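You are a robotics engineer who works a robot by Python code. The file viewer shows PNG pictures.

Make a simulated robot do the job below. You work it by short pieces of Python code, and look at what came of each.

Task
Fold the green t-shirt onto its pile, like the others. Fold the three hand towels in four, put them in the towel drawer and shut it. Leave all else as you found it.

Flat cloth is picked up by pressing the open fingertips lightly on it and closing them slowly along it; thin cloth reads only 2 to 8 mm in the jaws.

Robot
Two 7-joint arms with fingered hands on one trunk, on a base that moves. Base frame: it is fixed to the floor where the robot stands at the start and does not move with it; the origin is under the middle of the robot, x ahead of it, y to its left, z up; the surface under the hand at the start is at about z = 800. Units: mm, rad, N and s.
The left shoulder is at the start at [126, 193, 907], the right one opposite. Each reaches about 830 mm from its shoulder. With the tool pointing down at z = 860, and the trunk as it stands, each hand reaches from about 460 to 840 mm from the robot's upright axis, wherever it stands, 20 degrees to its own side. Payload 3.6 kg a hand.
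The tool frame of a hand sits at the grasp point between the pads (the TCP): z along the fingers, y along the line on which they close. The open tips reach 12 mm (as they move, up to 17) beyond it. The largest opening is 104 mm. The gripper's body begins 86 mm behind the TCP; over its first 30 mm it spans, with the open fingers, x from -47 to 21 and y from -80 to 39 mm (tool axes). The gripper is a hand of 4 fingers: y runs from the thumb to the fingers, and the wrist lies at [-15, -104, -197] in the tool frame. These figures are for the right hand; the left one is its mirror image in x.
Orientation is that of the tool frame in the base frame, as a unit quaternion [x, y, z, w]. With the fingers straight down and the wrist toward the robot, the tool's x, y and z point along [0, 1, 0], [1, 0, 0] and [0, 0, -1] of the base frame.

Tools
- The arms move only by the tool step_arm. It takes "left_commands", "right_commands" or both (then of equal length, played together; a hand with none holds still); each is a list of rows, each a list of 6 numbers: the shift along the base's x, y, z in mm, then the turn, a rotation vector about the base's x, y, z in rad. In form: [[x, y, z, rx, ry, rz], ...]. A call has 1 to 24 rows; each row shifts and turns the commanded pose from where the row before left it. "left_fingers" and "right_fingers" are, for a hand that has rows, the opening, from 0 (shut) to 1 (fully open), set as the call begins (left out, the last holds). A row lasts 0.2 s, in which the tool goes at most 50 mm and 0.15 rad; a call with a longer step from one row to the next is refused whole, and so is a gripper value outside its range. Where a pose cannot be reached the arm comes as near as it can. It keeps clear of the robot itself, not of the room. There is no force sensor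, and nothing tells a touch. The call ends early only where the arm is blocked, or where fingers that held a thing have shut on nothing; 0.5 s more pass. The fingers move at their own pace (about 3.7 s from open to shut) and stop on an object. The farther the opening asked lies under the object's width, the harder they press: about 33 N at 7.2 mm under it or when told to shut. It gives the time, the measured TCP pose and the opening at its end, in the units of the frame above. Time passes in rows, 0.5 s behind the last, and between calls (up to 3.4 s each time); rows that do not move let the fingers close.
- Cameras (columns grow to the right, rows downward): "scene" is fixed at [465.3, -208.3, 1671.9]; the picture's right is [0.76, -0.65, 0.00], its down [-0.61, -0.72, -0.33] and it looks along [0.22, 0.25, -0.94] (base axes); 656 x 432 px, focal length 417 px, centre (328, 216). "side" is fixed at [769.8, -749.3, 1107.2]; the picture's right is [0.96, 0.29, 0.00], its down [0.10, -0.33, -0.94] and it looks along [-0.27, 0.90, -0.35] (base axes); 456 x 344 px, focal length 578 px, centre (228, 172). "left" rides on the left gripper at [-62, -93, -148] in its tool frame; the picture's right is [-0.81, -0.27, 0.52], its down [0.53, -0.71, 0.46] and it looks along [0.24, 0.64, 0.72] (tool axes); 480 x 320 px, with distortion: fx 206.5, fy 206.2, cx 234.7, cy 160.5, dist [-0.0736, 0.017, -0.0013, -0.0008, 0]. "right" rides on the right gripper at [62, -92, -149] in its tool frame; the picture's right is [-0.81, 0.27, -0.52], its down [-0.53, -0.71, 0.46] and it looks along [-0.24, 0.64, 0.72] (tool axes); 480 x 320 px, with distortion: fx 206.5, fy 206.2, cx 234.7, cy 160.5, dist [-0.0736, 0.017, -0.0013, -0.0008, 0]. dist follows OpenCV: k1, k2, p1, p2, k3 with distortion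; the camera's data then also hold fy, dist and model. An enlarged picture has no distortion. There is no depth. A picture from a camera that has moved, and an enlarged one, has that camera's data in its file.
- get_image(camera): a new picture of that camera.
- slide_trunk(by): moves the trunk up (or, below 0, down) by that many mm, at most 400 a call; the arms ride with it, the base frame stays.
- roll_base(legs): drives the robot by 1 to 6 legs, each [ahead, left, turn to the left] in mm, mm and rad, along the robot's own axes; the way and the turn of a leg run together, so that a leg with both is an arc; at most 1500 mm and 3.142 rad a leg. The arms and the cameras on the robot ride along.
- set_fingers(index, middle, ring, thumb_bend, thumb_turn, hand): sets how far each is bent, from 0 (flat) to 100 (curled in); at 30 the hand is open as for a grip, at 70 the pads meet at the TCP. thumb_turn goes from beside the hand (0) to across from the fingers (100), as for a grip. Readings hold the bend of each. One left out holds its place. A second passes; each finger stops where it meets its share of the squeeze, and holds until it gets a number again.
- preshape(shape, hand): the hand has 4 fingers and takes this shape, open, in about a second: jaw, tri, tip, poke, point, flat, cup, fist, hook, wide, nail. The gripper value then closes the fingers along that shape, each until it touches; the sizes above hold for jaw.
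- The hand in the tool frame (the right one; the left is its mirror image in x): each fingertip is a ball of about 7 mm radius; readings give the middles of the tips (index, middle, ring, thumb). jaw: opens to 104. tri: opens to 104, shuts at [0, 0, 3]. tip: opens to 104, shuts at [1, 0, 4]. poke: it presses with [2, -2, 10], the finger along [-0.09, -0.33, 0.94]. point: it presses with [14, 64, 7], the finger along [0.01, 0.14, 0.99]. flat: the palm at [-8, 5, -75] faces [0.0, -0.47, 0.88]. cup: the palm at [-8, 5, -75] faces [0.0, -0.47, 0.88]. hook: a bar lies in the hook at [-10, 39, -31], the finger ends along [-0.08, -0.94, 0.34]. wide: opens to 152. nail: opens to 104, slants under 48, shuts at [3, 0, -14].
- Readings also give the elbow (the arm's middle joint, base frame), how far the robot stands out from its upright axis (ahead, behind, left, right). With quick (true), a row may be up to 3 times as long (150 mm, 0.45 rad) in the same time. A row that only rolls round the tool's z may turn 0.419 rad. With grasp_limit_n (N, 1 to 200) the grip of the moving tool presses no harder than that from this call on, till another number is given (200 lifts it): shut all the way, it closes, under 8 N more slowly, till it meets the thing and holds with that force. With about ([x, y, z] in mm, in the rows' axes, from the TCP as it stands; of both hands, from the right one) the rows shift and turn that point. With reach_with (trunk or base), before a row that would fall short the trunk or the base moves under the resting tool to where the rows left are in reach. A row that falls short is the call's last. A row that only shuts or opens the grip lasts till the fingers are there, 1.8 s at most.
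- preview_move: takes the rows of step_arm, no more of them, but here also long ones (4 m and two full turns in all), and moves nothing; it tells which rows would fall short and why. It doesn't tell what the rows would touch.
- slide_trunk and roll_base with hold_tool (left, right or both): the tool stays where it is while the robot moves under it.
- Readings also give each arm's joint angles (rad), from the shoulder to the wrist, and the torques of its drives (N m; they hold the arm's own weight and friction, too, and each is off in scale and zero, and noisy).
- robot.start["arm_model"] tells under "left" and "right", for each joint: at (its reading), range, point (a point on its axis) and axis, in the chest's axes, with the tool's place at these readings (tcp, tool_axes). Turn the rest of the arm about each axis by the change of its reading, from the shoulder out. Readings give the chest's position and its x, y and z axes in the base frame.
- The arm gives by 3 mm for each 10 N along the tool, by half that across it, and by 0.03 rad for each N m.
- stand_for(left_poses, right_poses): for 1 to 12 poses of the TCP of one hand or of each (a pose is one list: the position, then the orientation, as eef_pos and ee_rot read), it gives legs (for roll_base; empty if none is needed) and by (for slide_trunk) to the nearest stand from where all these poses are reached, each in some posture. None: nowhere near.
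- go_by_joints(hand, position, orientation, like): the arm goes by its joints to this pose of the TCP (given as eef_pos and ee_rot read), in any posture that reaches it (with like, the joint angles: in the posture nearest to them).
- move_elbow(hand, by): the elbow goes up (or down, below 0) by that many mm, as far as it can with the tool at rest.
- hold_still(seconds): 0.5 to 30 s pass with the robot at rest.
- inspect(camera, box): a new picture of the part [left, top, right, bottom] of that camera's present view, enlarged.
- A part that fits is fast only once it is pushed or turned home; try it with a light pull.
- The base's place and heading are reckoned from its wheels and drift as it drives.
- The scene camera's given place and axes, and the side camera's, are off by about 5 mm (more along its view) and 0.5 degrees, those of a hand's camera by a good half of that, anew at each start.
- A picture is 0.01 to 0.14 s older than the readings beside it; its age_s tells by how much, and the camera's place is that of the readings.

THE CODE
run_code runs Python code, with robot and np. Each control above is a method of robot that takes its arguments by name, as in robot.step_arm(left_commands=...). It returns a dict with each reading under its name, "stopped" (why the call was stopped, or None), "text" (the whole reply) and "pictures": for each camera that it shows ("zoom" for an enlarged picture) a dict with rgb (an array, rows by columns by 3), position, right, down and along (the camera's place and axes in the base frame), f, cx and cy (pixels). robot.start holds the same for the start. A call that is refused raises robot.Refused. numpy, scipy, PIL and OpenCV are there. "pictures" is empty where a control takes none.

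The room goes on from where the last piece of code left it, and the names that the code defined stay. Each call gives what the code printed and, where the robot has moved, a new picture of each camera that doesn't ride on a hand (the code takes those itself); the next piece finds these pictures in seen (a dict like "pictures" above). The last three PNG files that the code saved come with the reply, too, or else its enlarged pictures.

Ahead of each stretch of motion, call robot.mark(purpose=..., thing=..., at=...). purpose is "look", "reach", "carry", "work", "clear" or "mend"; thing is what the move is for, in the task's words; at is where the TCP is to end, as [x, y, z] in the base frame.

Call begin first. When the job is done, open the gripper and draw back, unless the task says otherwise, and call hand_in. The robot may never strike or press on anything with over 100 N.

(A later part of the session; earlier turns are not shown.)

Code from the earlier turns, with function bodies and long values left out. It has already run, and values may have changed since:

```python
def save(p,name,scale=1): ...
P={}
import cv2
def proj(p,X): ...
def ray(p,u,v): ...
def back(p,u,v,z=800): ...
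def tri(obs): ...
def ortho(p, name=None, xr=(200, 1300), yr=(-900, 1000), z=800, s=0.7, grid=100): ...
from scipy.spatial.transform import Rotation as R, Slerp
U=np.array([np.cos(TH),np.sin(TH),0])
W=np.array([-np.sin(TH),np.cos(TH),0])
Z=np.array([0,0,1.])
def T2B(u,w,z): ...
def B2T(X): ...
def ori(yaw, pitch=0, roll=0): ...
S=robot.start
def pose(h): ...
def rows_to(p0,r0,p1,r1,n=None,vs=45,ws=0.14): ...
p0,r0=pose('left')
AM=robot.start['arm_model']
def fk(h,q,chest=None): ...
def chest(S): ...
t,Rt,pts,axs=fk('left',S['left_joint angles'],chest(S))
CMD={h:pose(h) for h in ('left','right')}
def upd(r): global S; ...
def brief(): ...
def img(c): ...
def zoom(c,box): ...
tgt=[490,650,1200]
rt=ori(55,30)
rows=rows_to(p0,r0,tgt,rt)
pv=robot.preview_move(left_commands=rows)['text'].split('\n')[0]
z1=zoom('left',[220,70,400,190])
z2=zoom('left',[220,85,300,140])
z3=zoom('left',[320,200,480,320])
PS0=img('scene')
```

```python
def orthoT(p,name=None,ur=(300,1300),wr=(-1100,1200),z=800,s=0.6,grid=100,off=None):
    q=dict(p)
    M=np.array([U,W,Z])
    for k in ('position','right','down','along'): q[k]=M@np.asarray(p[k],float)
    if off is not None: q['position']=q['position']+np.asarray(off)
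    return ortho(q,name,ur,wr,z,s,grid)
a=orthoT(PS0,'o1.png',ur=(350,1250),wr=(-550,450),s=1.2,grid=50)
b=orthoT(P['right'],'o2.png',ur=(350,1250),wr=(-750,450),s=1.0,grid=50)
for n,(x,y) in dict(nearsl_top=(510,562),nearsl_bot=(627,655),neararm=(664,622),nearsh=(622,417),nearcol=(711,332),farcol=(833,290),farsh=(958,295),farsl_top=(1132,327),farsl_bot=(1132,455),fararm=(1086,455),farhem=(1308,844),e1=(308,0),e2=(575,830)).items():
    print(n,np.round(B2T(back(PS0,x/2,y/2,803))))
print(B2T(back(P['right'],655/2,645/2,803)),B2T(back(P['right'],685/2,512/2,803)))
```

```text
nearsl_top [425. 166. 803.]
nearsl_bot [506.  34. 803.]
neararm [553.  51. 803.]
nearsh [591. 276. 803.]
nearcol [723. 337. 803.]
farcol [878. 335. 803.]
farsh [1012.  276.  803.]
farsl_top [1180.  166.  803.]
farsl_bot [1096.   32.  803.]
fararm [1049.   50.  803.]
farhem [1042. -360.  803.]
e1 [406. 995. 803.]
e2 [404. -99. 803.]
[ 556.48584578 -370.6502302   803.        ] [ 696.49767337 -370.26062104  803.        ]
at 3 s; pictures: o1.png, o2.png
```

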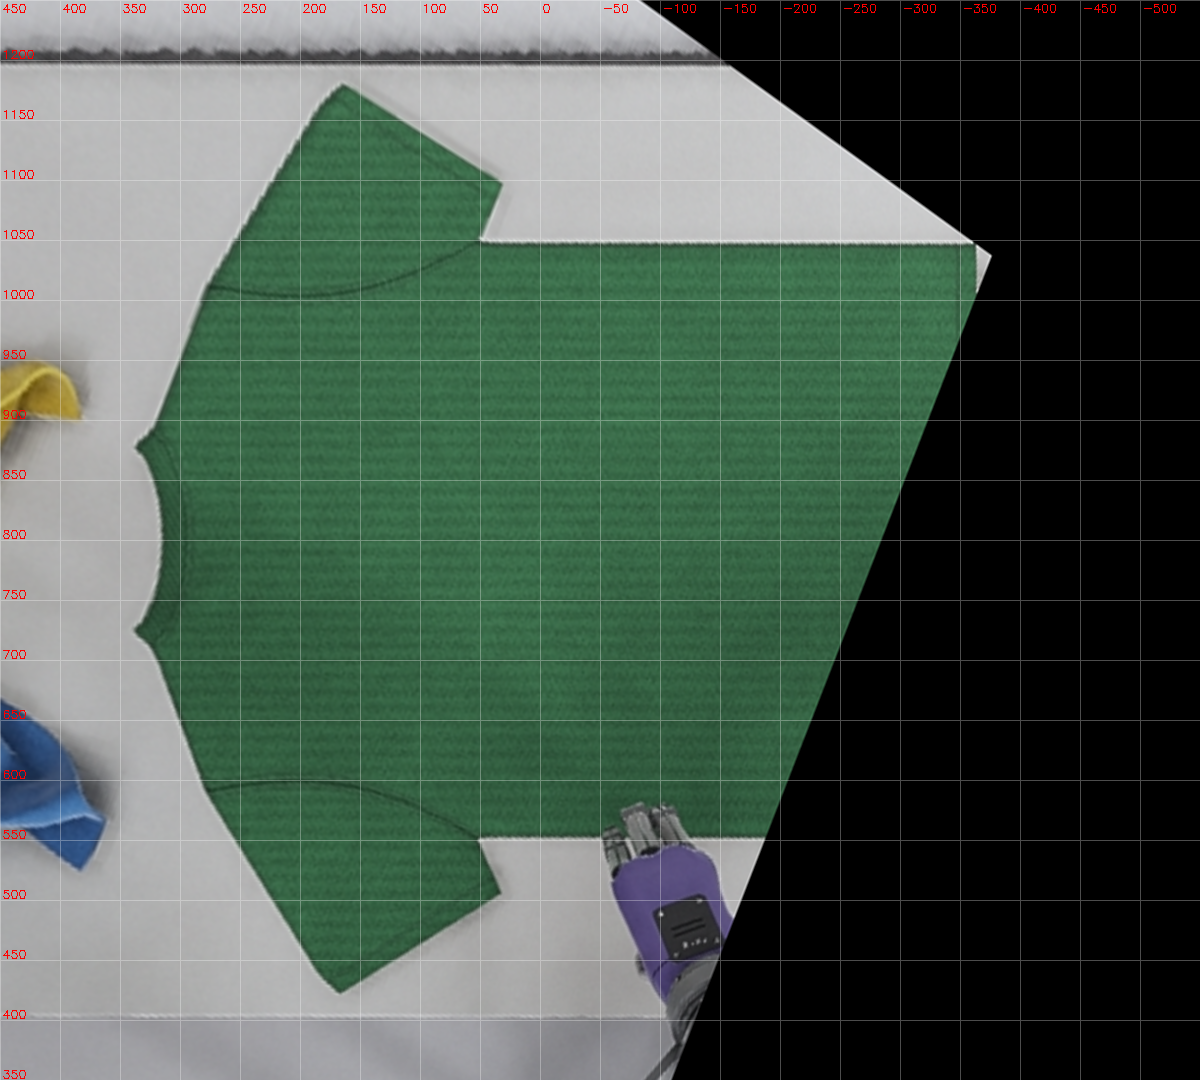

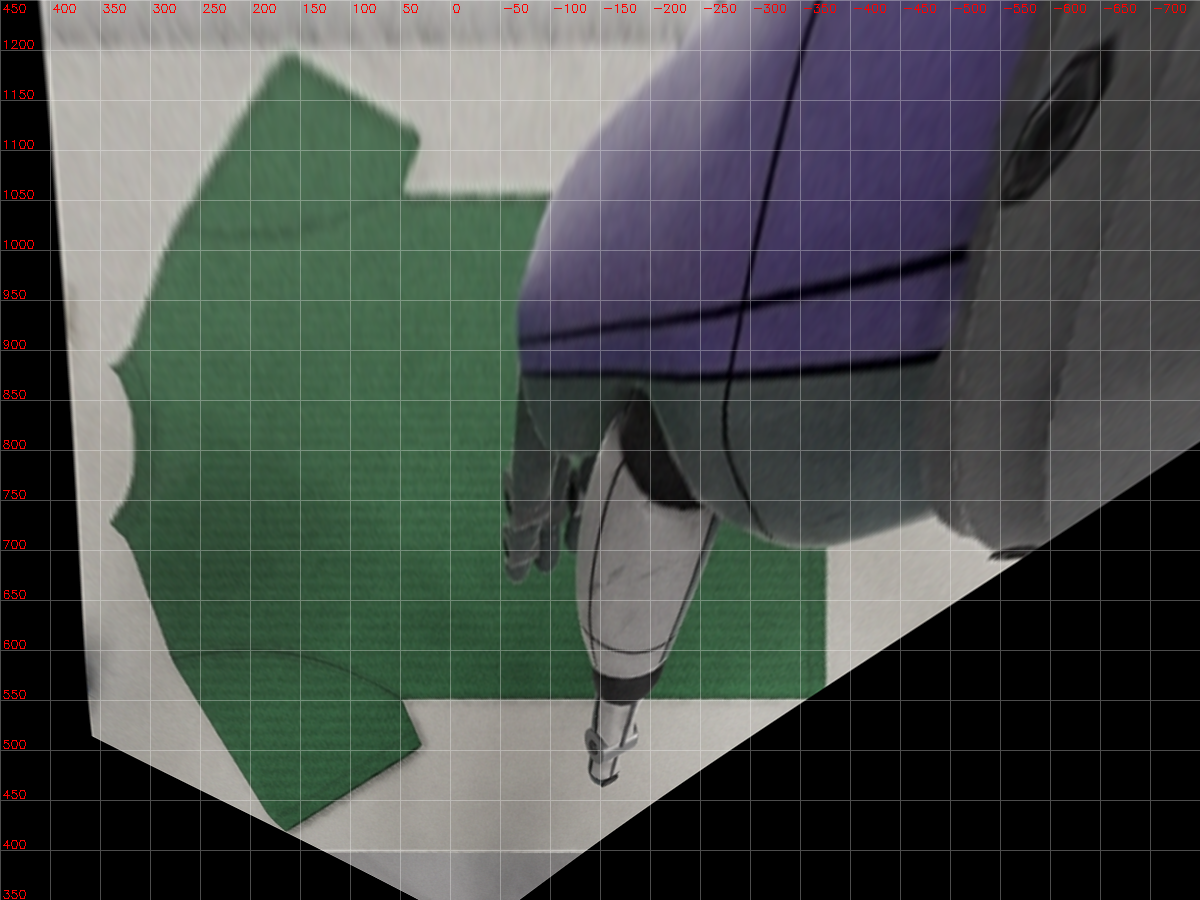

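```python
def path_rows(h,wps,start=None):
    p,r=start if start is not None else pose(h)
    out=[]
    for wp in wps:
        p1,r1=np.asarray(wp[0],float),wp[1]; n=wp[2] if len(wp)>2 else None
        out+=rows_to(p,r,p1,r1,n); p,r=p1,r1
    return out
def pv(**k):
    t=robot.preview_move(**k)['text'].split('\n')
    return [l for l in t if 'fingertips' not in l]
tl=T2B(470,330,1000); rl=ori(0,5)
for tr,y,pt in [(T2B(500,-400,1150),-70,15),(T2B(500,-420,1120),-70,15),(T2B(480,-420,1150),-70,20)]:
    L=path_rows('left',[(tl,rl,12)]);Rr=path_rows('right',[(tr,ori(y,pt),12)])
    print(np.round(tr),pv(left_commands=L,right_commands=Rr))
```

```text
[ 339. -543. 1150.] ['right hand would fall short: row 3, 4, 5, 6, 7, 8, 9, 10, 11, 12 (row 3: joint 1, 6 at its end (1 is at the shoulder); short by 12.0 mm and 0.035 rad; another posture of the arm reaches the last pose; with reach_with the robot looks for a place from which the rows are in reach)']
[ 332. -562. 1120.] ['right hand would fall short: row 3, 4, 5, 6, 7, 8, 9, 10, 11, 12 (row 3: joint 1, 6 at its end (1 is at the shoulder); short by 8.0 mm and 0.035 rad; another posture of the arm reaches the last pose; with reach_with the robot looks for a place from which the rows are in reach)']
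[ 313. -556. 1150.] ['right hand would fall short: row 3, 4, 5, 6, 7, 8, 9, 10, 11, 12 (row 3: joint 1, 6 at its end (1 is at the shoulder); short by 16.0 mm and 0.052 rad; another posture of the arm reaches the last pose; with reach_with the robot looks for a place from which the rows are in reach)']
at 3 s; pictures: scene, side
```

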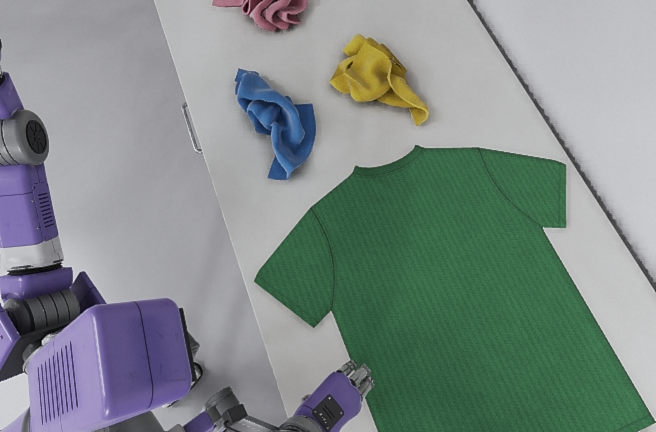

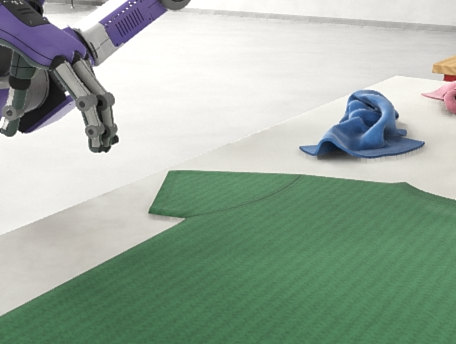

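```python
for mid,tr,y,pt in [((T2B(540,-200,1000),ori(-20,20),4),T2B(520,-420,1130),-70,25),((T2B(540,-250,980),ori(-25,15),5),T2B(540,-450,1120),-70,20),((T2B(540,-250,980),ori(-25,20),5),T2B(540,-450,1150),-70,25)]:
    L=path_rows('left',[(tl,rl,12)]);Rr=path_rows('right',[mid,(tr,ori(y,pt),12-mid[2])])
    print(np.round(tr),pv(left_commands=L,right_commands=Rr),np.abs(np.array(Rr)).max(0))
```

```text
[ 351. -569. 1130.] ['right hand would fall short: row 6, 7, 8, 9, 10, 11, 12 (row 6: joint 1, 6 at its end (1 is at the shoulder); short by 4.0 mm and 0.017 rad; another posture of the arm reaches the last pose; with reach_with the robot looks for a place from which the rows are in reach)'] [1.14924878e+01 3.12028857e+01 1.62500000e+01 1.47010277e-02
 8.61139761e-02 1.09012038e-01]
[ 360. -604. 1120.] ['right hand would fall short: row 7, 8, 9, 10, 11, 12 (row 7: joint 1, 6 at its end (1 is at the shoulder); short by 12.0 mm and 0.035 rad; another posture of the arm reaches the last pose; with reach_with the robot looks for a place from which the rows are in reach)'] [9.49031805e+00 3.43945351e+01 2.00000000e+01 1.10124253e-02
 5.13286738e-02 1.12127028e-01]
[ 360. -604. 1150.] ['right hand would fall short: row 8, 9, 10, 11, 12 (row 8: joint 1, 6 at its end (1 is at the shoulder); short by 34.0 mm and 0.105 rad; another posture of the arm reaches the last pose; with reach_with the robot looks for a place from which the rows are in reach)'] [9.49031805e+00 3.43945351e+01 2.42857143e+01 1.47968578e-02
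 6.85081713e-02 1.12127028e-01]
at 3 s; pictures: scene, side
```

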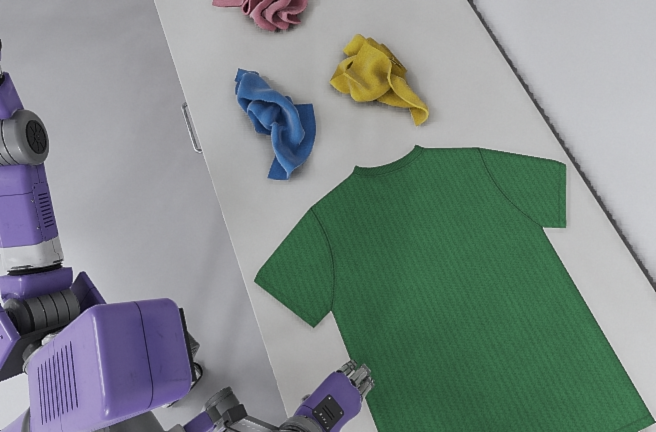

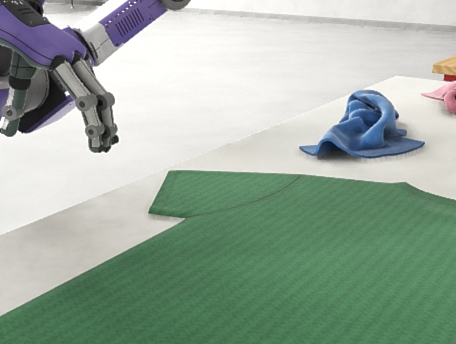

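```python
zs=zoom('scene',[60,260,300,432]);save(zs,'z1.png',2)
zd=zoom('side',[0,0,200,150]);save(zd,'z2.png',2)
for u in (900,1000,1050,1150):
    for pt in (0,20,35):
        ps=list(T2B(u,200,806))+list(ori(-19.4,pt).as_quat()); pr=list(T2B(u,-300,806))+list(ori(-19.4,pt).as_quat())
        r=robot.stand_for(left_poses=[ps],right_poses=[pr])
        print(u,pt,r['text'][:200] if r else None)
```

```text
900 0 legs: [[225.0, -75.0, 0.0], [0.0, 0.0, -0.262]]
by: 0.0
900 20 legs: [[225.0, 0.0, 0.0]]
by: 0.0
900 35 legs: [[150.0, -75.0, 0.0]]
by: 0.0
1000 0 legs: [[300.0, -150.0, 0.0], [0.0, 0.0, -0.262]]
by: 100.0
1000 20 legs: [[225.0, -150.0, 0.0], [0.0, 0.0, -0.262]]
by: 0.0
1000 35 legs: [[225.0, -75.0, 0.0], [0.0, 0.0, -0.262]]
by: 0.0
1050 0 legs: [[375.0, -75.0, 0.0], [0.0, 0.0, -0.262]]
by: 200.0
1050 20 legs: [[300.0, -150.0, 0.0], [0.0, 0.0, -0.262]]
by: 100.0
1050 35 legs: [[225.0, -150.0, 0.0], [0.0, 0.0, -0.262]]
by: 0.0
1150 0 legs: None
by: None
1150 20 legs: [[375.0, -75.0, 0.0], [0.0, 0.0, -0.262]]
by: 200.0
1150 35 legs: [[300.0, -150.0, 0.0], [0.0, 0.0, -0.262]]
by: 100.0
at 3 s; pictures: scene, side, z1.png, z2.png
```

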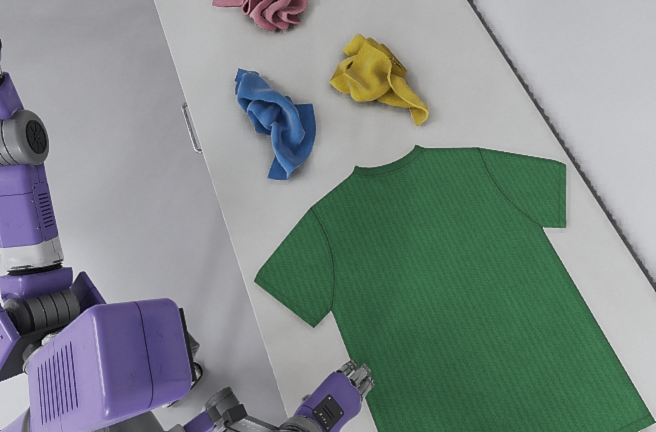

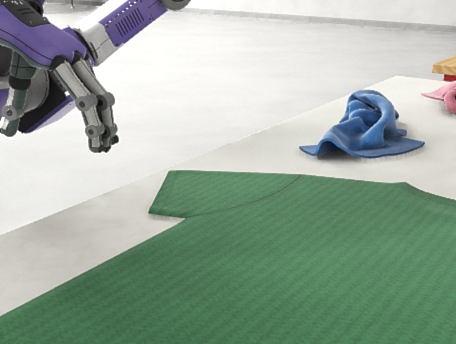

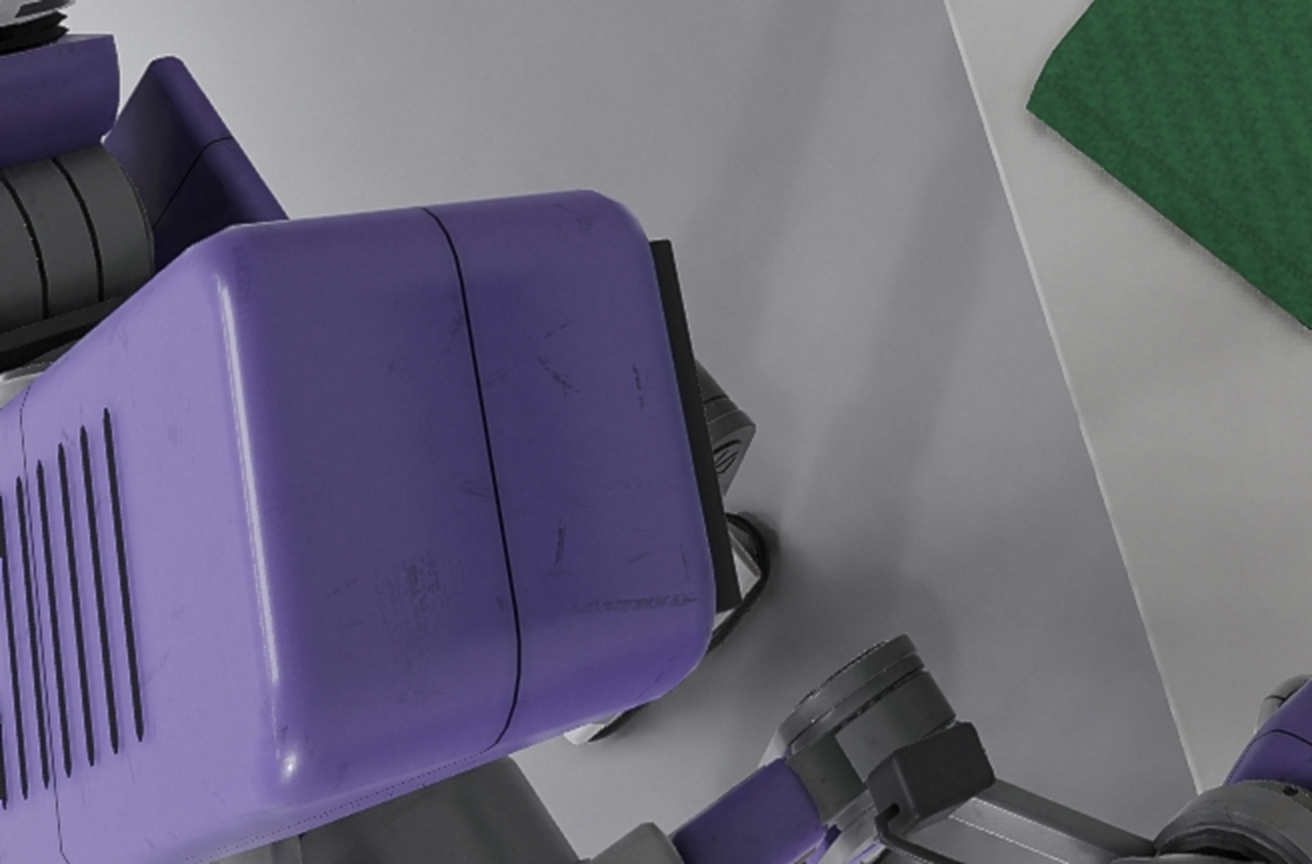

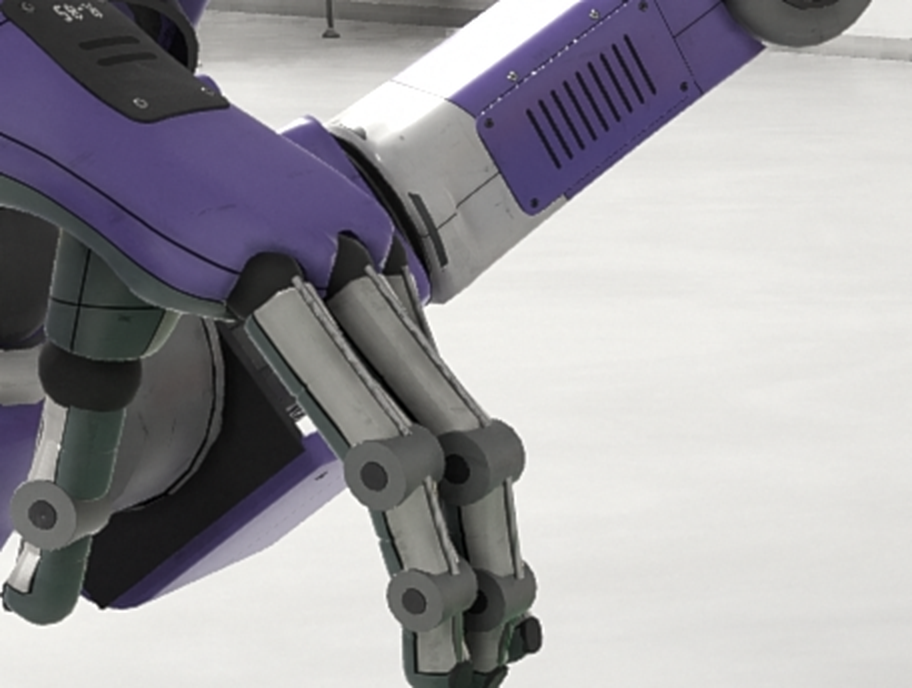

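```python
CAMT={'left':dict(pos=np.array([-62,-93,-148.])),'right':dict(pos=np.array([62,-92,-149.]))}
for h in ('left','right'):
    Rt=R.from_quat(robot.start[h+'_ee_rot']).as_matrix();p=np.array(robot.start[h+'_eef_pos'])
    CAMT[h]={k:Rt.T@P[h][k] for k in ('right','down','along')};CAMT[h]['pos']=Rt.T@(P[h]['position']-p)
def camat(h,p,r):
    M=r.as_matrix();c=dict(P[h]);c['position']=np.asarray(p)+M@CAMT[h]['pos']
    for k in ('right','down','along'):c[k]=M@CAMT[h][k]
    return c
MR=np.zeros((320,480),np.uint8)
cv2.fillPoly(MR,[np.array([(236,150),(282,112),(305,106),(345,118),(425,138),(480,128),(480,320),(375,320),(370,275),(325,238),(312,210),(272,248),(215,288),(198,270),(238,225),(248,185)])],1)
MASK={'right':MR,'left':np.roll(MR[:,::-1],-10,1)}
MASK['left'][:,470:]=0
def visfrac(h,p,r,pts,caps=()):
    c=camat(h,p,r);q=proj(c,pts);d=pts-c['position']
    ok=(q[:,2]/np.linalg.norm(d,axis=1)>0.5)&(q[:,0]>3)&(q[:,0]<477)&(q[:,1]>3)&(q[:,1]<317)
    ok&=MASK[h][np.clip(q[:,1],0,319).astype(int),np.clip(q[:,0],0,479).astype(int)]==0
    dn=d/np.linalg.norm(d,axis=1)[:,None]
    for a,b,rad in caps:
        for s in np.linspace(0,1,6):
            x=a+(b-a)*s-c['position'];t=dn@x
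            ok&=~((np.sqrt(np.maximum(x@x-t*t,0))<rad)&(t>0))
    return ok.mean()
pts=np.array([T2B(u,w,820) for u in np.linspace(450,1150,8) for w in np.linspace(-420,-1100,7)])
t,Rt,pp,ax=fk('right',S['right_joint angles'],chest(S))
caps=[(pp[3],pp[5],65),(pp[5],t,60)]
p0,r0=pose('left');res=[]
for u in (600,680,750):
  for w in (0,100,200):
    for z in (1050,1130):
      for y in (-50,-65,-80):
        for pt in (15,30):
            res.append((visfrac('left',T2B(u,w,z),ori(y,pt),pts,caps),u,w,z,y,pt))
res.sort(reverse=True)
n=0
for v in res[:60]:
    _,u,w,z,y,pt=v
    o=pv(left_commands=path_rows('left',[(T2B(u,w,z),ori(y,pt))]))
    if 'every' in o[0]: print(v);n+=1
    if n>10:break
print(res[:3],o)
```

```text
(np.float64(0.9821428571428571), 680, 0, 1050, -80, 30)
(np.float64(0.9642857142857143), 680, 100, 1050, -80, 30)
(np.float64(0.9107142857142857), 600, 0, 1130, -65, 15)
(np.float64(0.9107142857142857), 600, 0, 1130, -80, 30)
(np.float64(0.8571428571428571), 680, 100, 1050, -65, 30)
(np.float64(0.8392857142857143), 680, 200, 1050, -65, 30)
(np.float64(0.8392857142857143), 680, 0, 1050, -65, 30)
(np.float64(0.8392857142857143), 600, 100, 1130, -65, 15)
(np.float64(0.8392857142857143), 600, 100, 1130, -80, 30)
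(np.float64(0.8392857142857143), 600, 0, 1130, -65, 30)
(np.float64(0.8392857142857143), 600, 0, 1050, -80, 15)
[(np.float64(1.0), 680, 0, 1130, -80, 30), (np.float64(0.9821428571428571), 750, 200, 1130, -80, 30), (np.float64(0.9821428571428571), 750, 200, 1050, -80, 30)] ['every row is in reach']
at 3 s; pictures: scene, side
```

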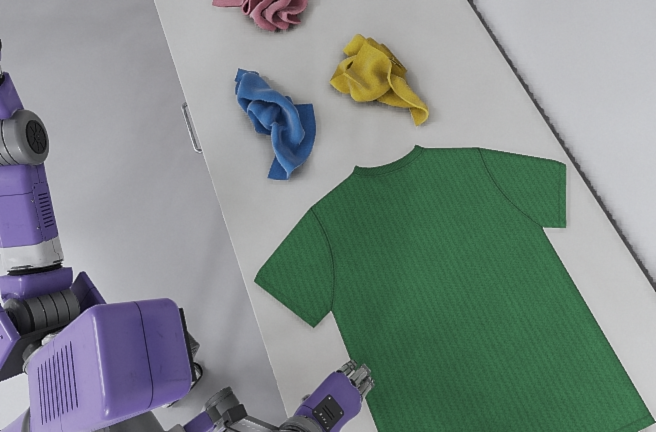

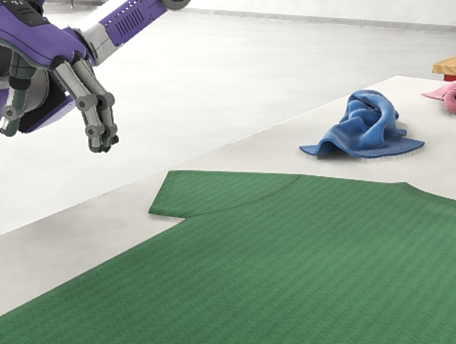

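```python
tgt=T2B(680,100,1070);rt=ori(-76,30)
rows=path_rows('left',[(tgt,rt)]);o=pv(left_commands=rows);print(len(rows),o)
if 'every' in o[0]:
    robot.mark(purpose='look',thing='pile of t-shirts',at=list(tgt))
    upd(robot.step_arm(left_commands=rows));brief()
    PL2=img('left');save(PL2,'left.png',2)
```

```text
19 ['every row is in reach']
left T [ 679.5   99.9 1070.3] B [674.1, -131.5, 1070.3] open 103.8 q [ 2.73 -0.17 -0.62  0.22  1.67 -1.34 -0.8 ] elb [ 332.  248. 1051.]
right T [490.3 -85.1 935.4] B [434.2, -243.1, 935.4] open 103.8 q [ 2.74  1.24 -1.1   2.26 -1.47  1.81 -2.13] elb [ 382. -373.  971.]
base [-2.4, 2.7, 0.001] chest [111.3, 0.1, 921.4] [0.7341, -0.0001, -0.6791] trunk [-142.0, 394.0] out [720.0, 300.0, 260.0, 550.0] clock 8.0
at 8 s; pictures: scene, side, left.png
```

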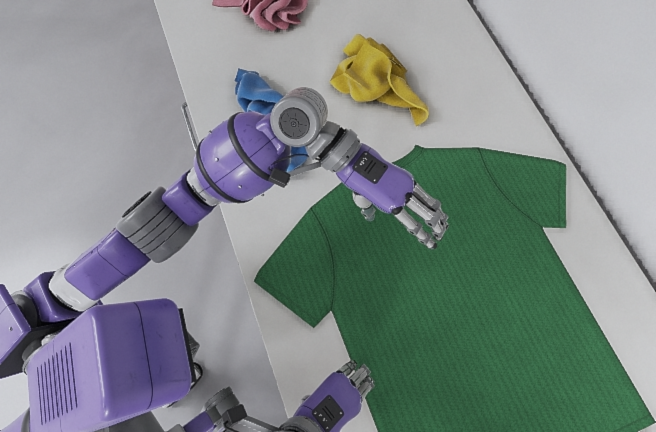

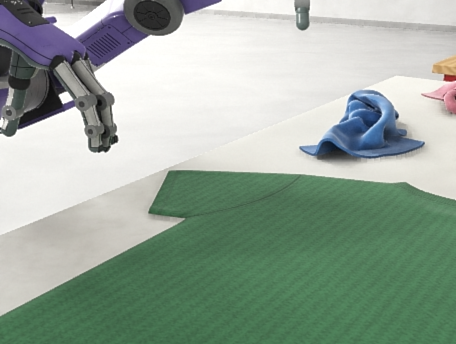

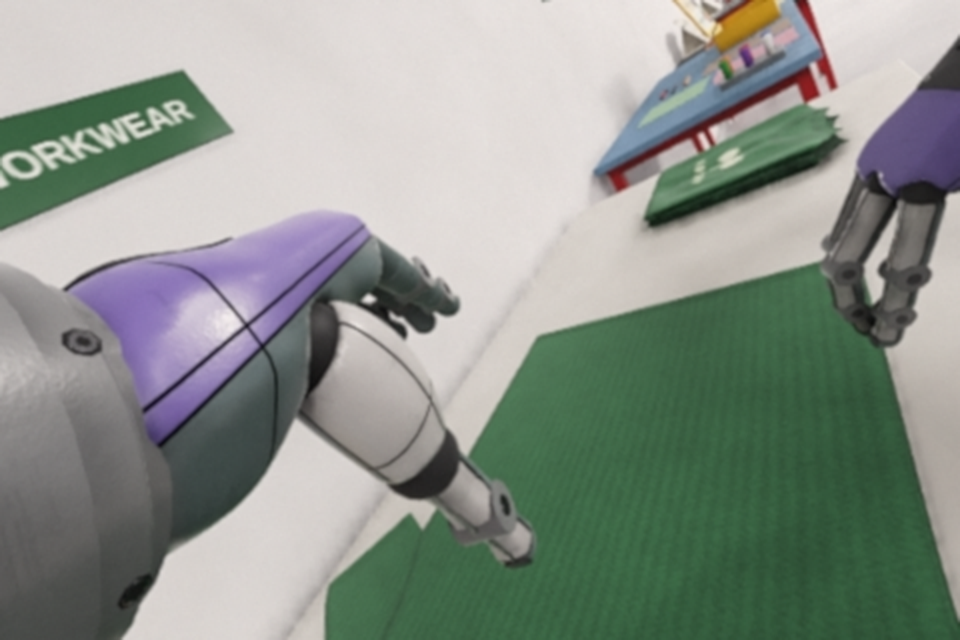

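```python
zp=zoom('left',[315,40,435,120]);save(zp,'z1.png',3)
orthoT(zp,'o1.png',ur=(450,1150),wr=(-1150,-500),z=850,s=1.4,grid=50)
orthoT(PL2,'o2.png',ur=(350,1250),wr=(-1300,0),z=800,s=0.8,grid=100)
```

```text
at 8 s; pictures: z1.png, o1.png, o2.png
```

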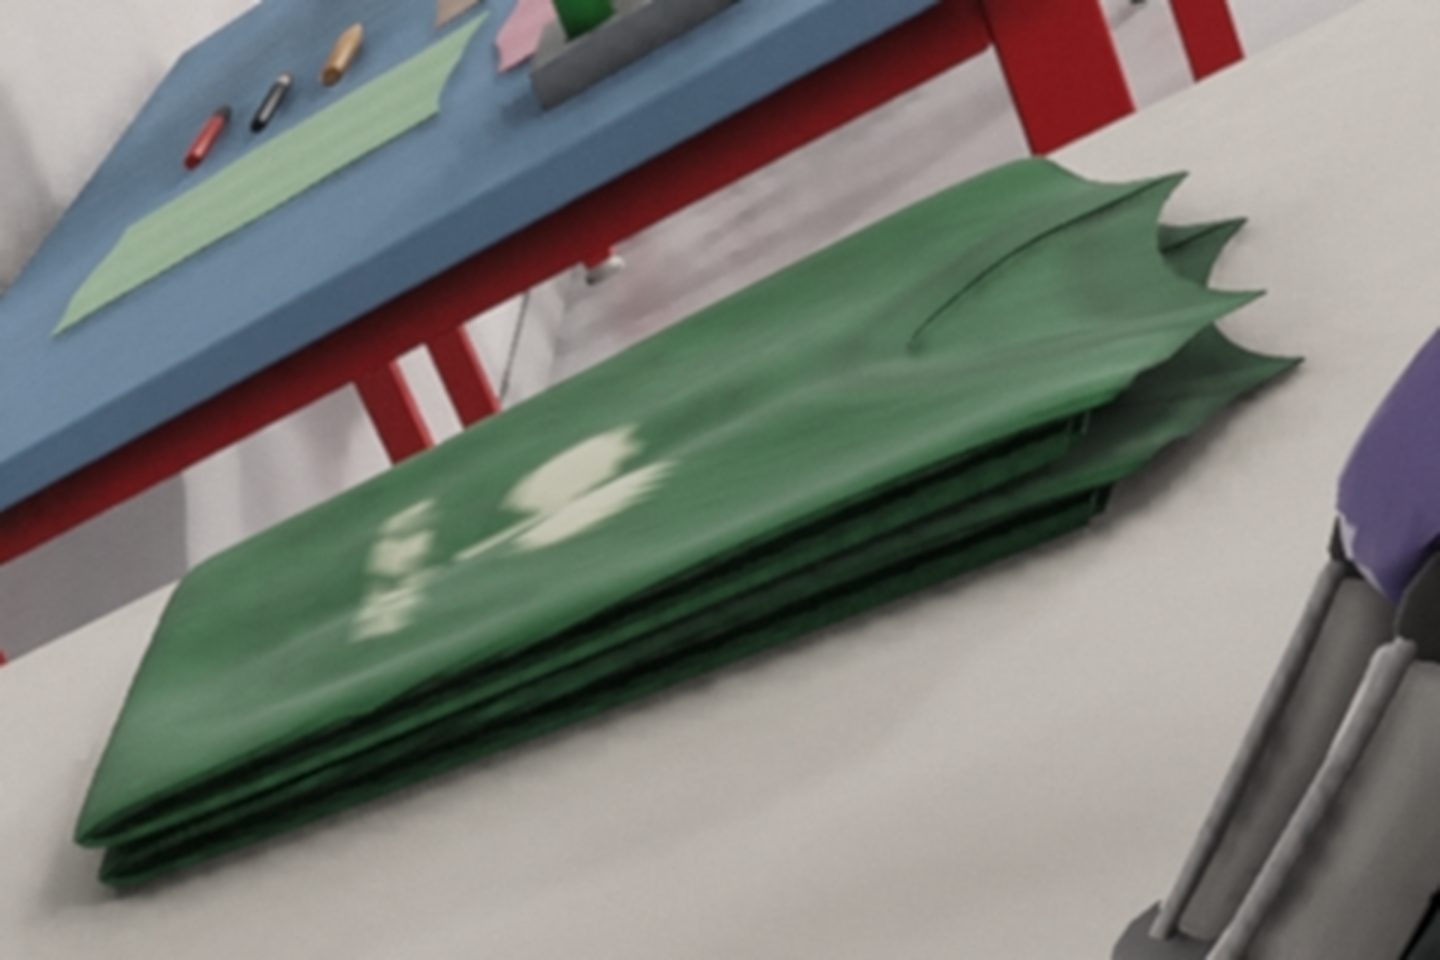

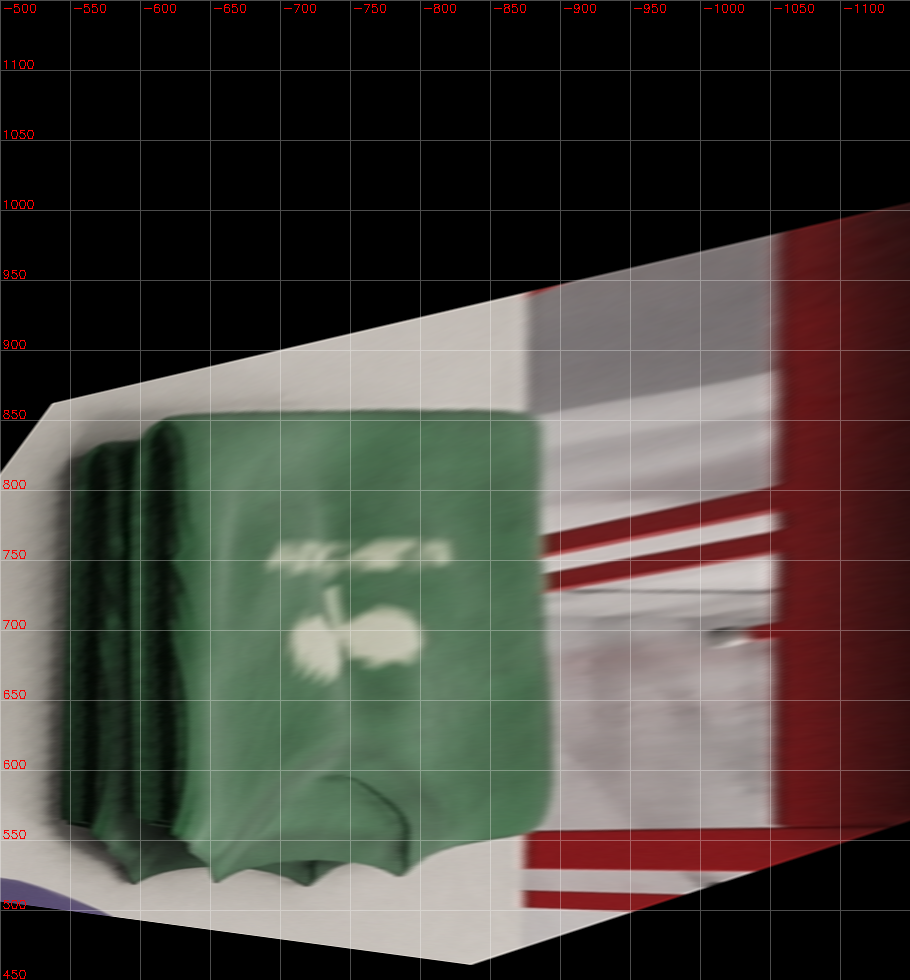

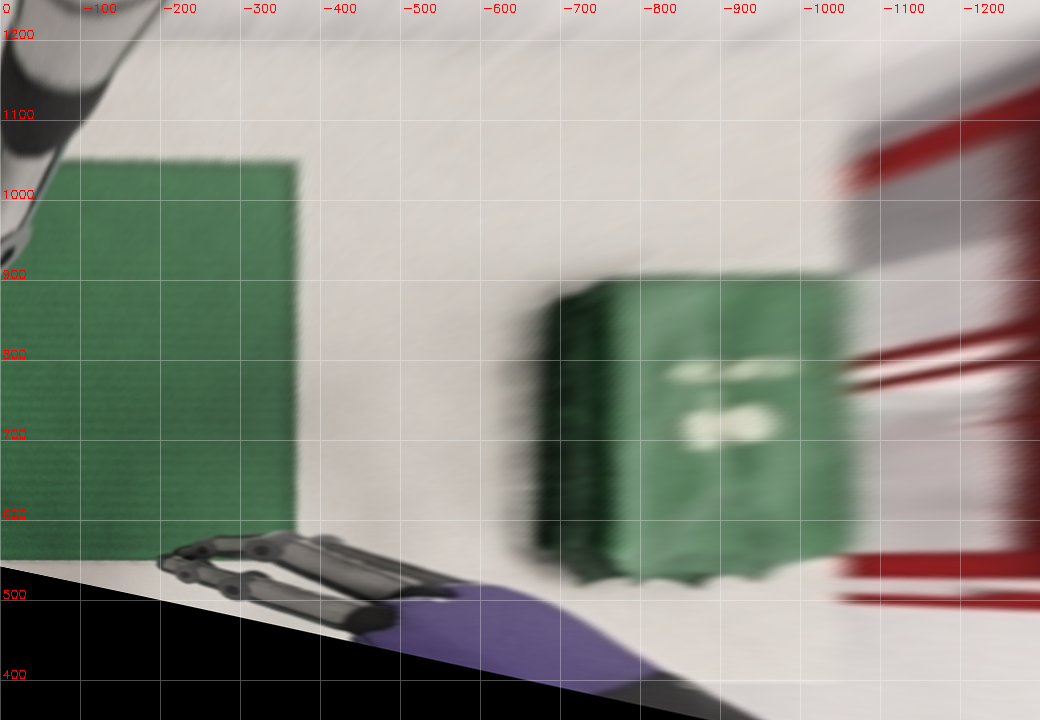

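```python
print(tri([(PS0,627/2,655/2),(P['side'],445/3,636/3),(P['right'],274/2,326/2)]))
print(tri([(PS0,510/2,562/2),(P['side'],506/3,512/3),(P['right'],3/2,230/2),(P['left'],918/2,501/2)]))
print(tri([(PS0,711/2,332/2),(P['side'],1217/3,547/3),(P['right'],261/2,20/2),(P['left'],539/2,197/2)]))
def oT(yaw=0,pitch=0,roll=0): return ori(yaw-19.4,pitch,roll)
def basepose():
    x,y,h=S['robot x, y, heading'];t=B2T([x,y,0]);return t[0],t[1],np.degrees(h)+19.4
def emu(p,r,bu,bw,bh):
    # pose that has the same place relative to the present base as (p,r) has to a base at (bu,bw,bh)
    x,y,h=S['robot x, y, heading'];b=T2B(bu,bw,0);Rr=R.from_euler('z',h-np.radians(bh-19.4))
    return Rr.apply(np.asarray(p)-b)+np.array([x,y,0]),Rr*r
def pv_at(bp,L=None,Rr=None):
    k={}
    for h,wps in (('left',L),('right',Rr)):
        if wps: k[h+'_commands']=path_rows(h,[emu(p,r,*bp)+(1,) for p,r in wps])
    return pv(**k)
for bp in [(0,-60,0),(30,-60,0),(60,-60,0)]:
    L=[(T2B(470,160,900),oT()),(T2B(470,160,815),oT())]+[(T2B(663-168*np.cos(a),160,815+160*np.sin(a)),oT()) for a in np.linspace(0,np.pi,7)]+[(T2B(830,160,900),oT())]
    Rr=[(T2B(590,-345,900),oT()),(T2B(590,-345,815),oT())]+[(T2B(663-55*np.cos(a),-345,815+55*np.sin(a)),oT()) for a in np.linspace(0,np.pi,7)]+[(T2B(720,-345,900),oT())]
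    print(bp,pv_at(bp,L,Rr))
```

```text
(array([ 484.44816565, -140.24613685,  806.69439402]), [np.float64(5.288787529672469), np.float64(4.423612462950185), np.float64(1.5489125829092603)])
(array([449.84799475,  15.11747354, 802.51389915]), [np.float64(6.356983684212365), np.float64(6.2656396551682985), np.float64(0.6944386497217584), np.float64(1.989832392262564)])
(array([792.9671587 ,  76.75605867, 802.88781715]), [np.float64(1.3979113826856508), np.float64(4.321864276757242), np.float64(0.9353227559587373), np.float64(2.376400935016638)])
(0, -60, 0) ['left hand would fall short: row 8, 9, 10 (row 8: the arm is stretched; short by 6.0 mm and 0.0 rad; no clear posture reaches the last pose from here; it does with the base 100.0 mm ahead and 0.0 to the left; it does with the tool turned by [0.367, -0.367, 0.0] rad about the base axes; with reach_with the robot looks for a place from which the rows are in reach)']
(30, -60, 0) ['left hand would fall short: row 2 (row 2: joint 4 at its end (1 is at the shoulder); short by 10.0 mm and 0.0 rad; another posture of the arm reaches the last pose; with reach_with the robot looks for a place from which the rows are in reach)']
(60, -60, 0) ['left hand would fall short: row 2, 3 (row 2: joint 4 at its end (1 is at the shoulder); short by 53.0 mm and 0.0 rad; another posture of the arm reaches the last pose; with reach_with the robot looks for a place from which the rows are in reach)']
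at 8 s; pictures: scene, side
```

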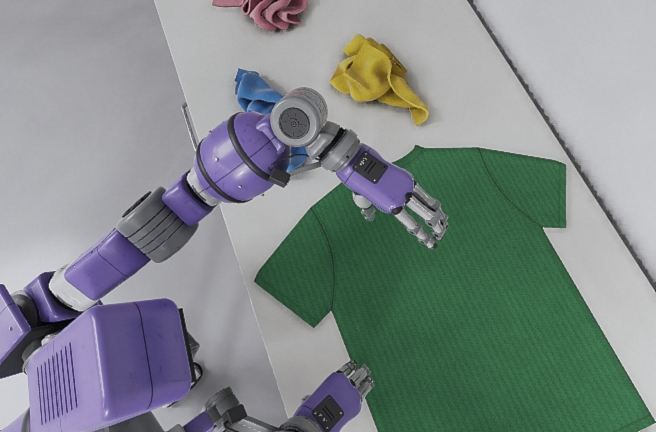

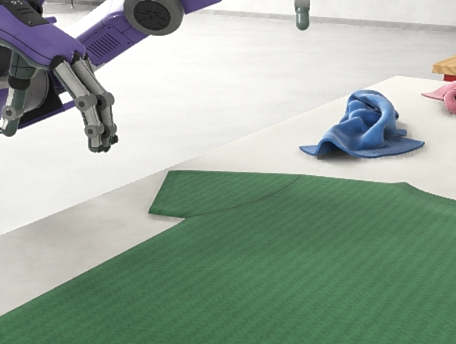

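```python
def leg_to(bu,bw,bh):
    u,w,h=basepose();th=np.radians(bh-h);hh=np.radians(h)
    d=np.array([[np.cos(hh),np.sin(hh)],[-np.sin(hh),np.cos(hh)]])@np.array([bu-u,bw-w])
    V=np.eye(2) if abs(th)<1e-6 else np.array([[np.sin(th)/th,-(1-np.cos(th))/th],[(1-np.cos(th))/th,np.sin(th)/th]])
    a=np.linalg.solve(V,d);return [float(a[0]),float(a[1]),float(th)]
def resync():
    for h in ('left','right'): CMD[h]=pose(h)
def apply_rows(h,rows):
    p,r=CMD[h]
    for x in rows: p=p+np.array(x[:3]);r=R.from_rotvec(x[3:])*r
    CMD[h]=(p,r)
def nsteps(p0,r0,p1,r1,vs,ws): return int(max(1,np.ceil(np.linalg.norm(np.asarray(p1)-p0)/vs-1e-9),np.ceil((r1*r0.inv()).magnitude()/ws-1e-9)))
def plan(L=None,Rr=None,vs=45,ws=0.14):
    # waypoint lists (pos in table axes, rot[, rows]); both hands reach their i-th waypoint together
    hs={h:w for h,w in (('left',L),('right',Rr)) if w}
    cur={h:CMD[h] for h in hs};out={h:[] for h in hs}
    for i in range(max(len(w) for w in hs.values())):
        tg={};n=1
        for h,w in hs.items():
            wp=w[min(i,len(w)-1)];tg[h]=(T2B(*wp[0]),wp[1] if wp[1] is not None else cur[h][1])
            n=max(n,nsteps(*cur[h],*tg[h],vs,ws),wp[2] if len(wp)>2 and i<len(w) else 1)
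        for h in hs: out[h]+=rows_to(*cur[h],*tg[h],n);cur[h]=tg[h]
    return out
def go(L=None,Rr=None,lf=None,rf=None,vs=45,ws=0.14,check=True,dry=False,**kw):
    out=plan(L,Rr,vs,ws);n=len(next(iter(out.values())))
    if check or dry:
        m=int(np.ceil(n/24));k={}
        if m==1: k={h+'_commands':v for h,v in out.items()}
        else:
            for h,v in out.items():
                rows=[]
                for i in range(0,n,m):
                    ch=v[i:i+m];rr=R.identity()
                    for x in ch: rr=R.from_rotvec(x[3:])*rr
                    rows.append(list(np.sum([x[:3] for x in ch],0))+list(rr.as_rotvec()))
                k[h+'_commands']=rows
        o=pv(**k)
        if dry: print(n,o);return all('every' in x for x in o)
        if not all('every' in x for x in o): raise RuntimeError('not in reach: '+str(o))
    for i in range(0,n,24):
        k={h+'_commands':v[i:i+24] for h,v in out.items()}
        if i==0:
            if lf is not None:k['left_fingers']=lf
            if rf is not None:k['right_fingers']=rf
        r=upd(robot.step_arm(**k,**kw))
        for h,v in out.items(): apply_rows(h,v[i:i+24])
        if r['stopped']: resync();raise RuntimeError('stopped '+str(r['stopped']))
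    for h in out:
        p,rr=pose(h);e=B2T(p-CMD[h][0]);ea=np.degrees((rr*CMD[h][1].inv()).magnitude())
        print(h,'at',np.round(B2T(p),1),'err',np.round(e,1),'ang %.1f'%ea,'open',S[h+'_opening'])
def mark(purpose,thing,t): robot.mark(purpose=purpose,thing=thing,at=[float(round(x)) for x in T2B(*t)])
def tips(h):
    p,r=pose(h);return np.array([B2T(p+r.apply(t)) for t in S[h+'_fingertips']])
mark('reach','green t-shirt',(470,160,850))
upd(robot.roll_base(legs=[leg_to(15,-60,0)]));resync();brief();print(basepose())
go([((560,100,960),oT(-15,10)),((472,162,850),oT())],[((540,-325,900),oT()),((590,-342,850),oT())],lf=0.55,rf=0.55)
brief();print(S['left_fingertips'],S['right_fingertips'])
A=img('left');B=img('right');save(A,'left.png',2);save(B,'right.png',2)
```

```text
left T [ 693.2 -189.3 1070.8] B [591.0, -408.8, 1070.8] open 103.8 q [ 2.73 -0.17 -0.62  0.22  1.67 -1.34 -0.8 ] elb [ 414.   64. 1051.]
right T [ 453.9 -303.   935.4] B [327.5, -436.6, 935.4] open 103.8 q [ 2.74  1.24 -1.1   2.26 -1.47  1.81 -2.13] elb [ 257. -540.  971.]
base [-3.6, -63.5, -0.333] chest [101.7, -101.3, 921.4] [0.6938, -0.2397, -0.6791] trunk [-143.0, 394.0] out [720.0, 300.0, 260.0, 550.0] clock 9.7
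(np.float64(17.696630306003794), np.float64(-61.09041885445399), np.float64(0.320505422143583))
left at [471.9 161.6 850.2] err [-0.1 -0.4  0.2] ang 0.2 open 56.8
right at [ 589.7 -342.7  849.9] err [-0.3 -0.7 -0.1] ang 0.2 open 56.8
left T [471.9 161.6 850.2] B [498.8, -4.3, 850.2] open 56.8 q [ 2.27  1.23 -0.9   2.42  1.43 -1.73  1.1 ] elb [268. 418. 920.]
right T [ 589.7 -342.7  849.9] B [442.4, -519.1, 849.9] open 56.8 q [ 2.45  1.2  -1.26  1.96 -1.81  1.49 -2.38] elb [ 284. -534.  935.]
base [-3.6, -63.7, -0.333] chest [101.7, -101.4, 921.6] [0.6938, -0.2401, -0.679] trunk [-143.0, 394.0] out [640.0, 300.0, 550.0, 540.0] clock 13.2
[[-6.1, 35.8, 3.9], [11.2, 36.7, 4.0], [27.0, 36.6, 0.1], [0.3, -35.8, 2.9]] [[6.3, 35.0, 3.9], [-11.0, 36.7, 4.1], [-27.5, 36.6, -0.1], [-1.4, -36.0, 2.8]]
at 13 s; pictures: scene, side, left.png, right.png
```

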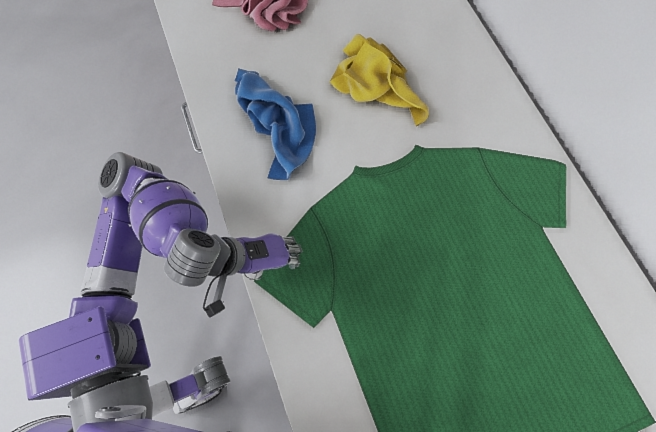

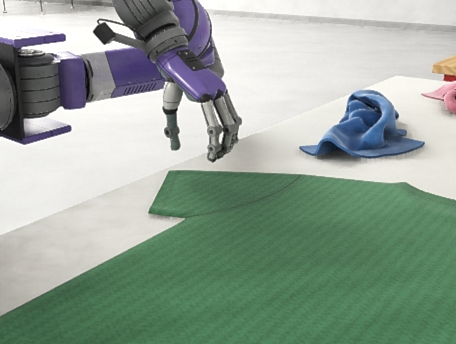

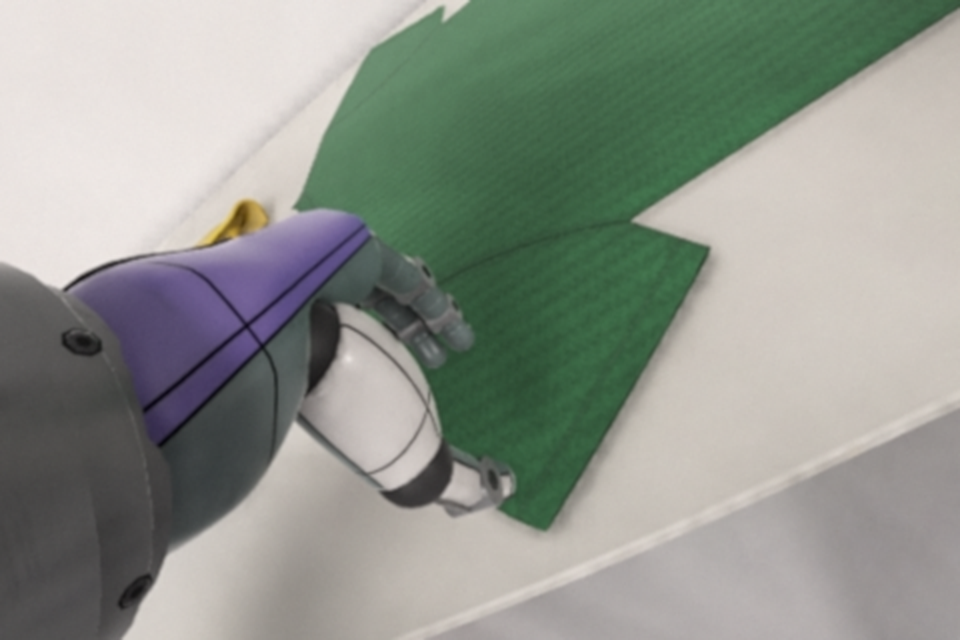

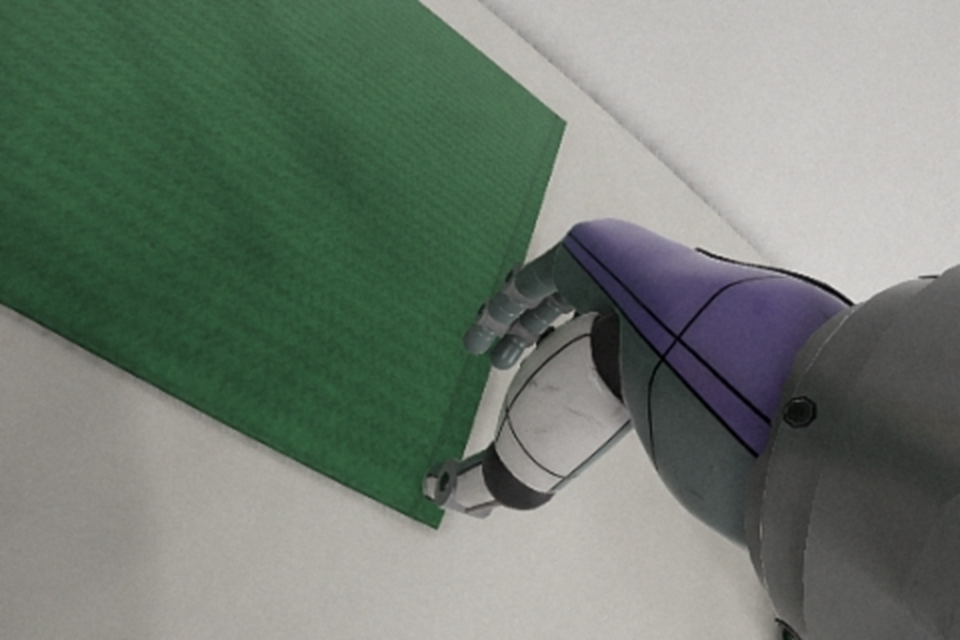

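```python
for z in (800,803):
    print(z,'sleeve tip',B2T(back(A,547/2,531/2,z)).round(1),'slv bot',B2T(back(A,710/2,247/2,z)).round(1),'armpit',B2T(back(A,632/2,221/2,z)).round(1))
    print('hem',B2T(back(B,440/2,529/2,z)).round(1),'farhem',B2T(back(B,566/2,122/2,z)).round(1))
print(tri([(A,710/2,247/2),(P['right'],274/2,326/2)]),tri([(A,710/2,247/2),(P['side'],445/3,636/3)]))
print(tips('left').round(1),tips('right').round(1))
print(S['left_joint torques'],S['right_joint torques'])
zz=zoom('right',[170,200,290,280]);save(zz,'z1.png',2)
```

```text
800 sleeve tip [420.5 167.5 800. ] slv bot [507.5  28.3 800. ] armpit [551.9  48.1 800. ]
hem [ 548.1 -372.3  800. ] farhem [1054.9 -373.1  800. ]
803 sleeve tip [419.9 166.4 803. ] slv bot [505.5  29.4 803. ] armpit [549.3  48.9 803. ]
hem [ 547.4 -370.9  803. ] farhem [1046.5 -371.7  803. ]
(array([ 487.23122635, -141.05782275,  801.40421395]), [np.float64(0.12419025840662214), np.float64(0.12419025840653451)]) (array([ 482.32046778, -139.53544563,  806.29331787]), [np.float64(2.843759958883092), np.float64(2.8437599588830036)])
[[507.7 155.6 846.3]
 [508.6 172.9 846.1]
 [508.5 188.7 850. ]
 [436.1 161.8 847.3]] [[ 624.7 -336.5  845.9]
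 [ 626.4 -353.8  845.7]
 [ 626.2 -370.3  849.9]
 [ 553.7 -344.   847.2]]
[9.87, -0.01, 5.72, -2.26, -0.52, 0.17, -0.07] [10.91, -0.74, 7.42, -1.68, -0.57, -0.62, 0.04]
at 13 s; pictures: z1.png
```

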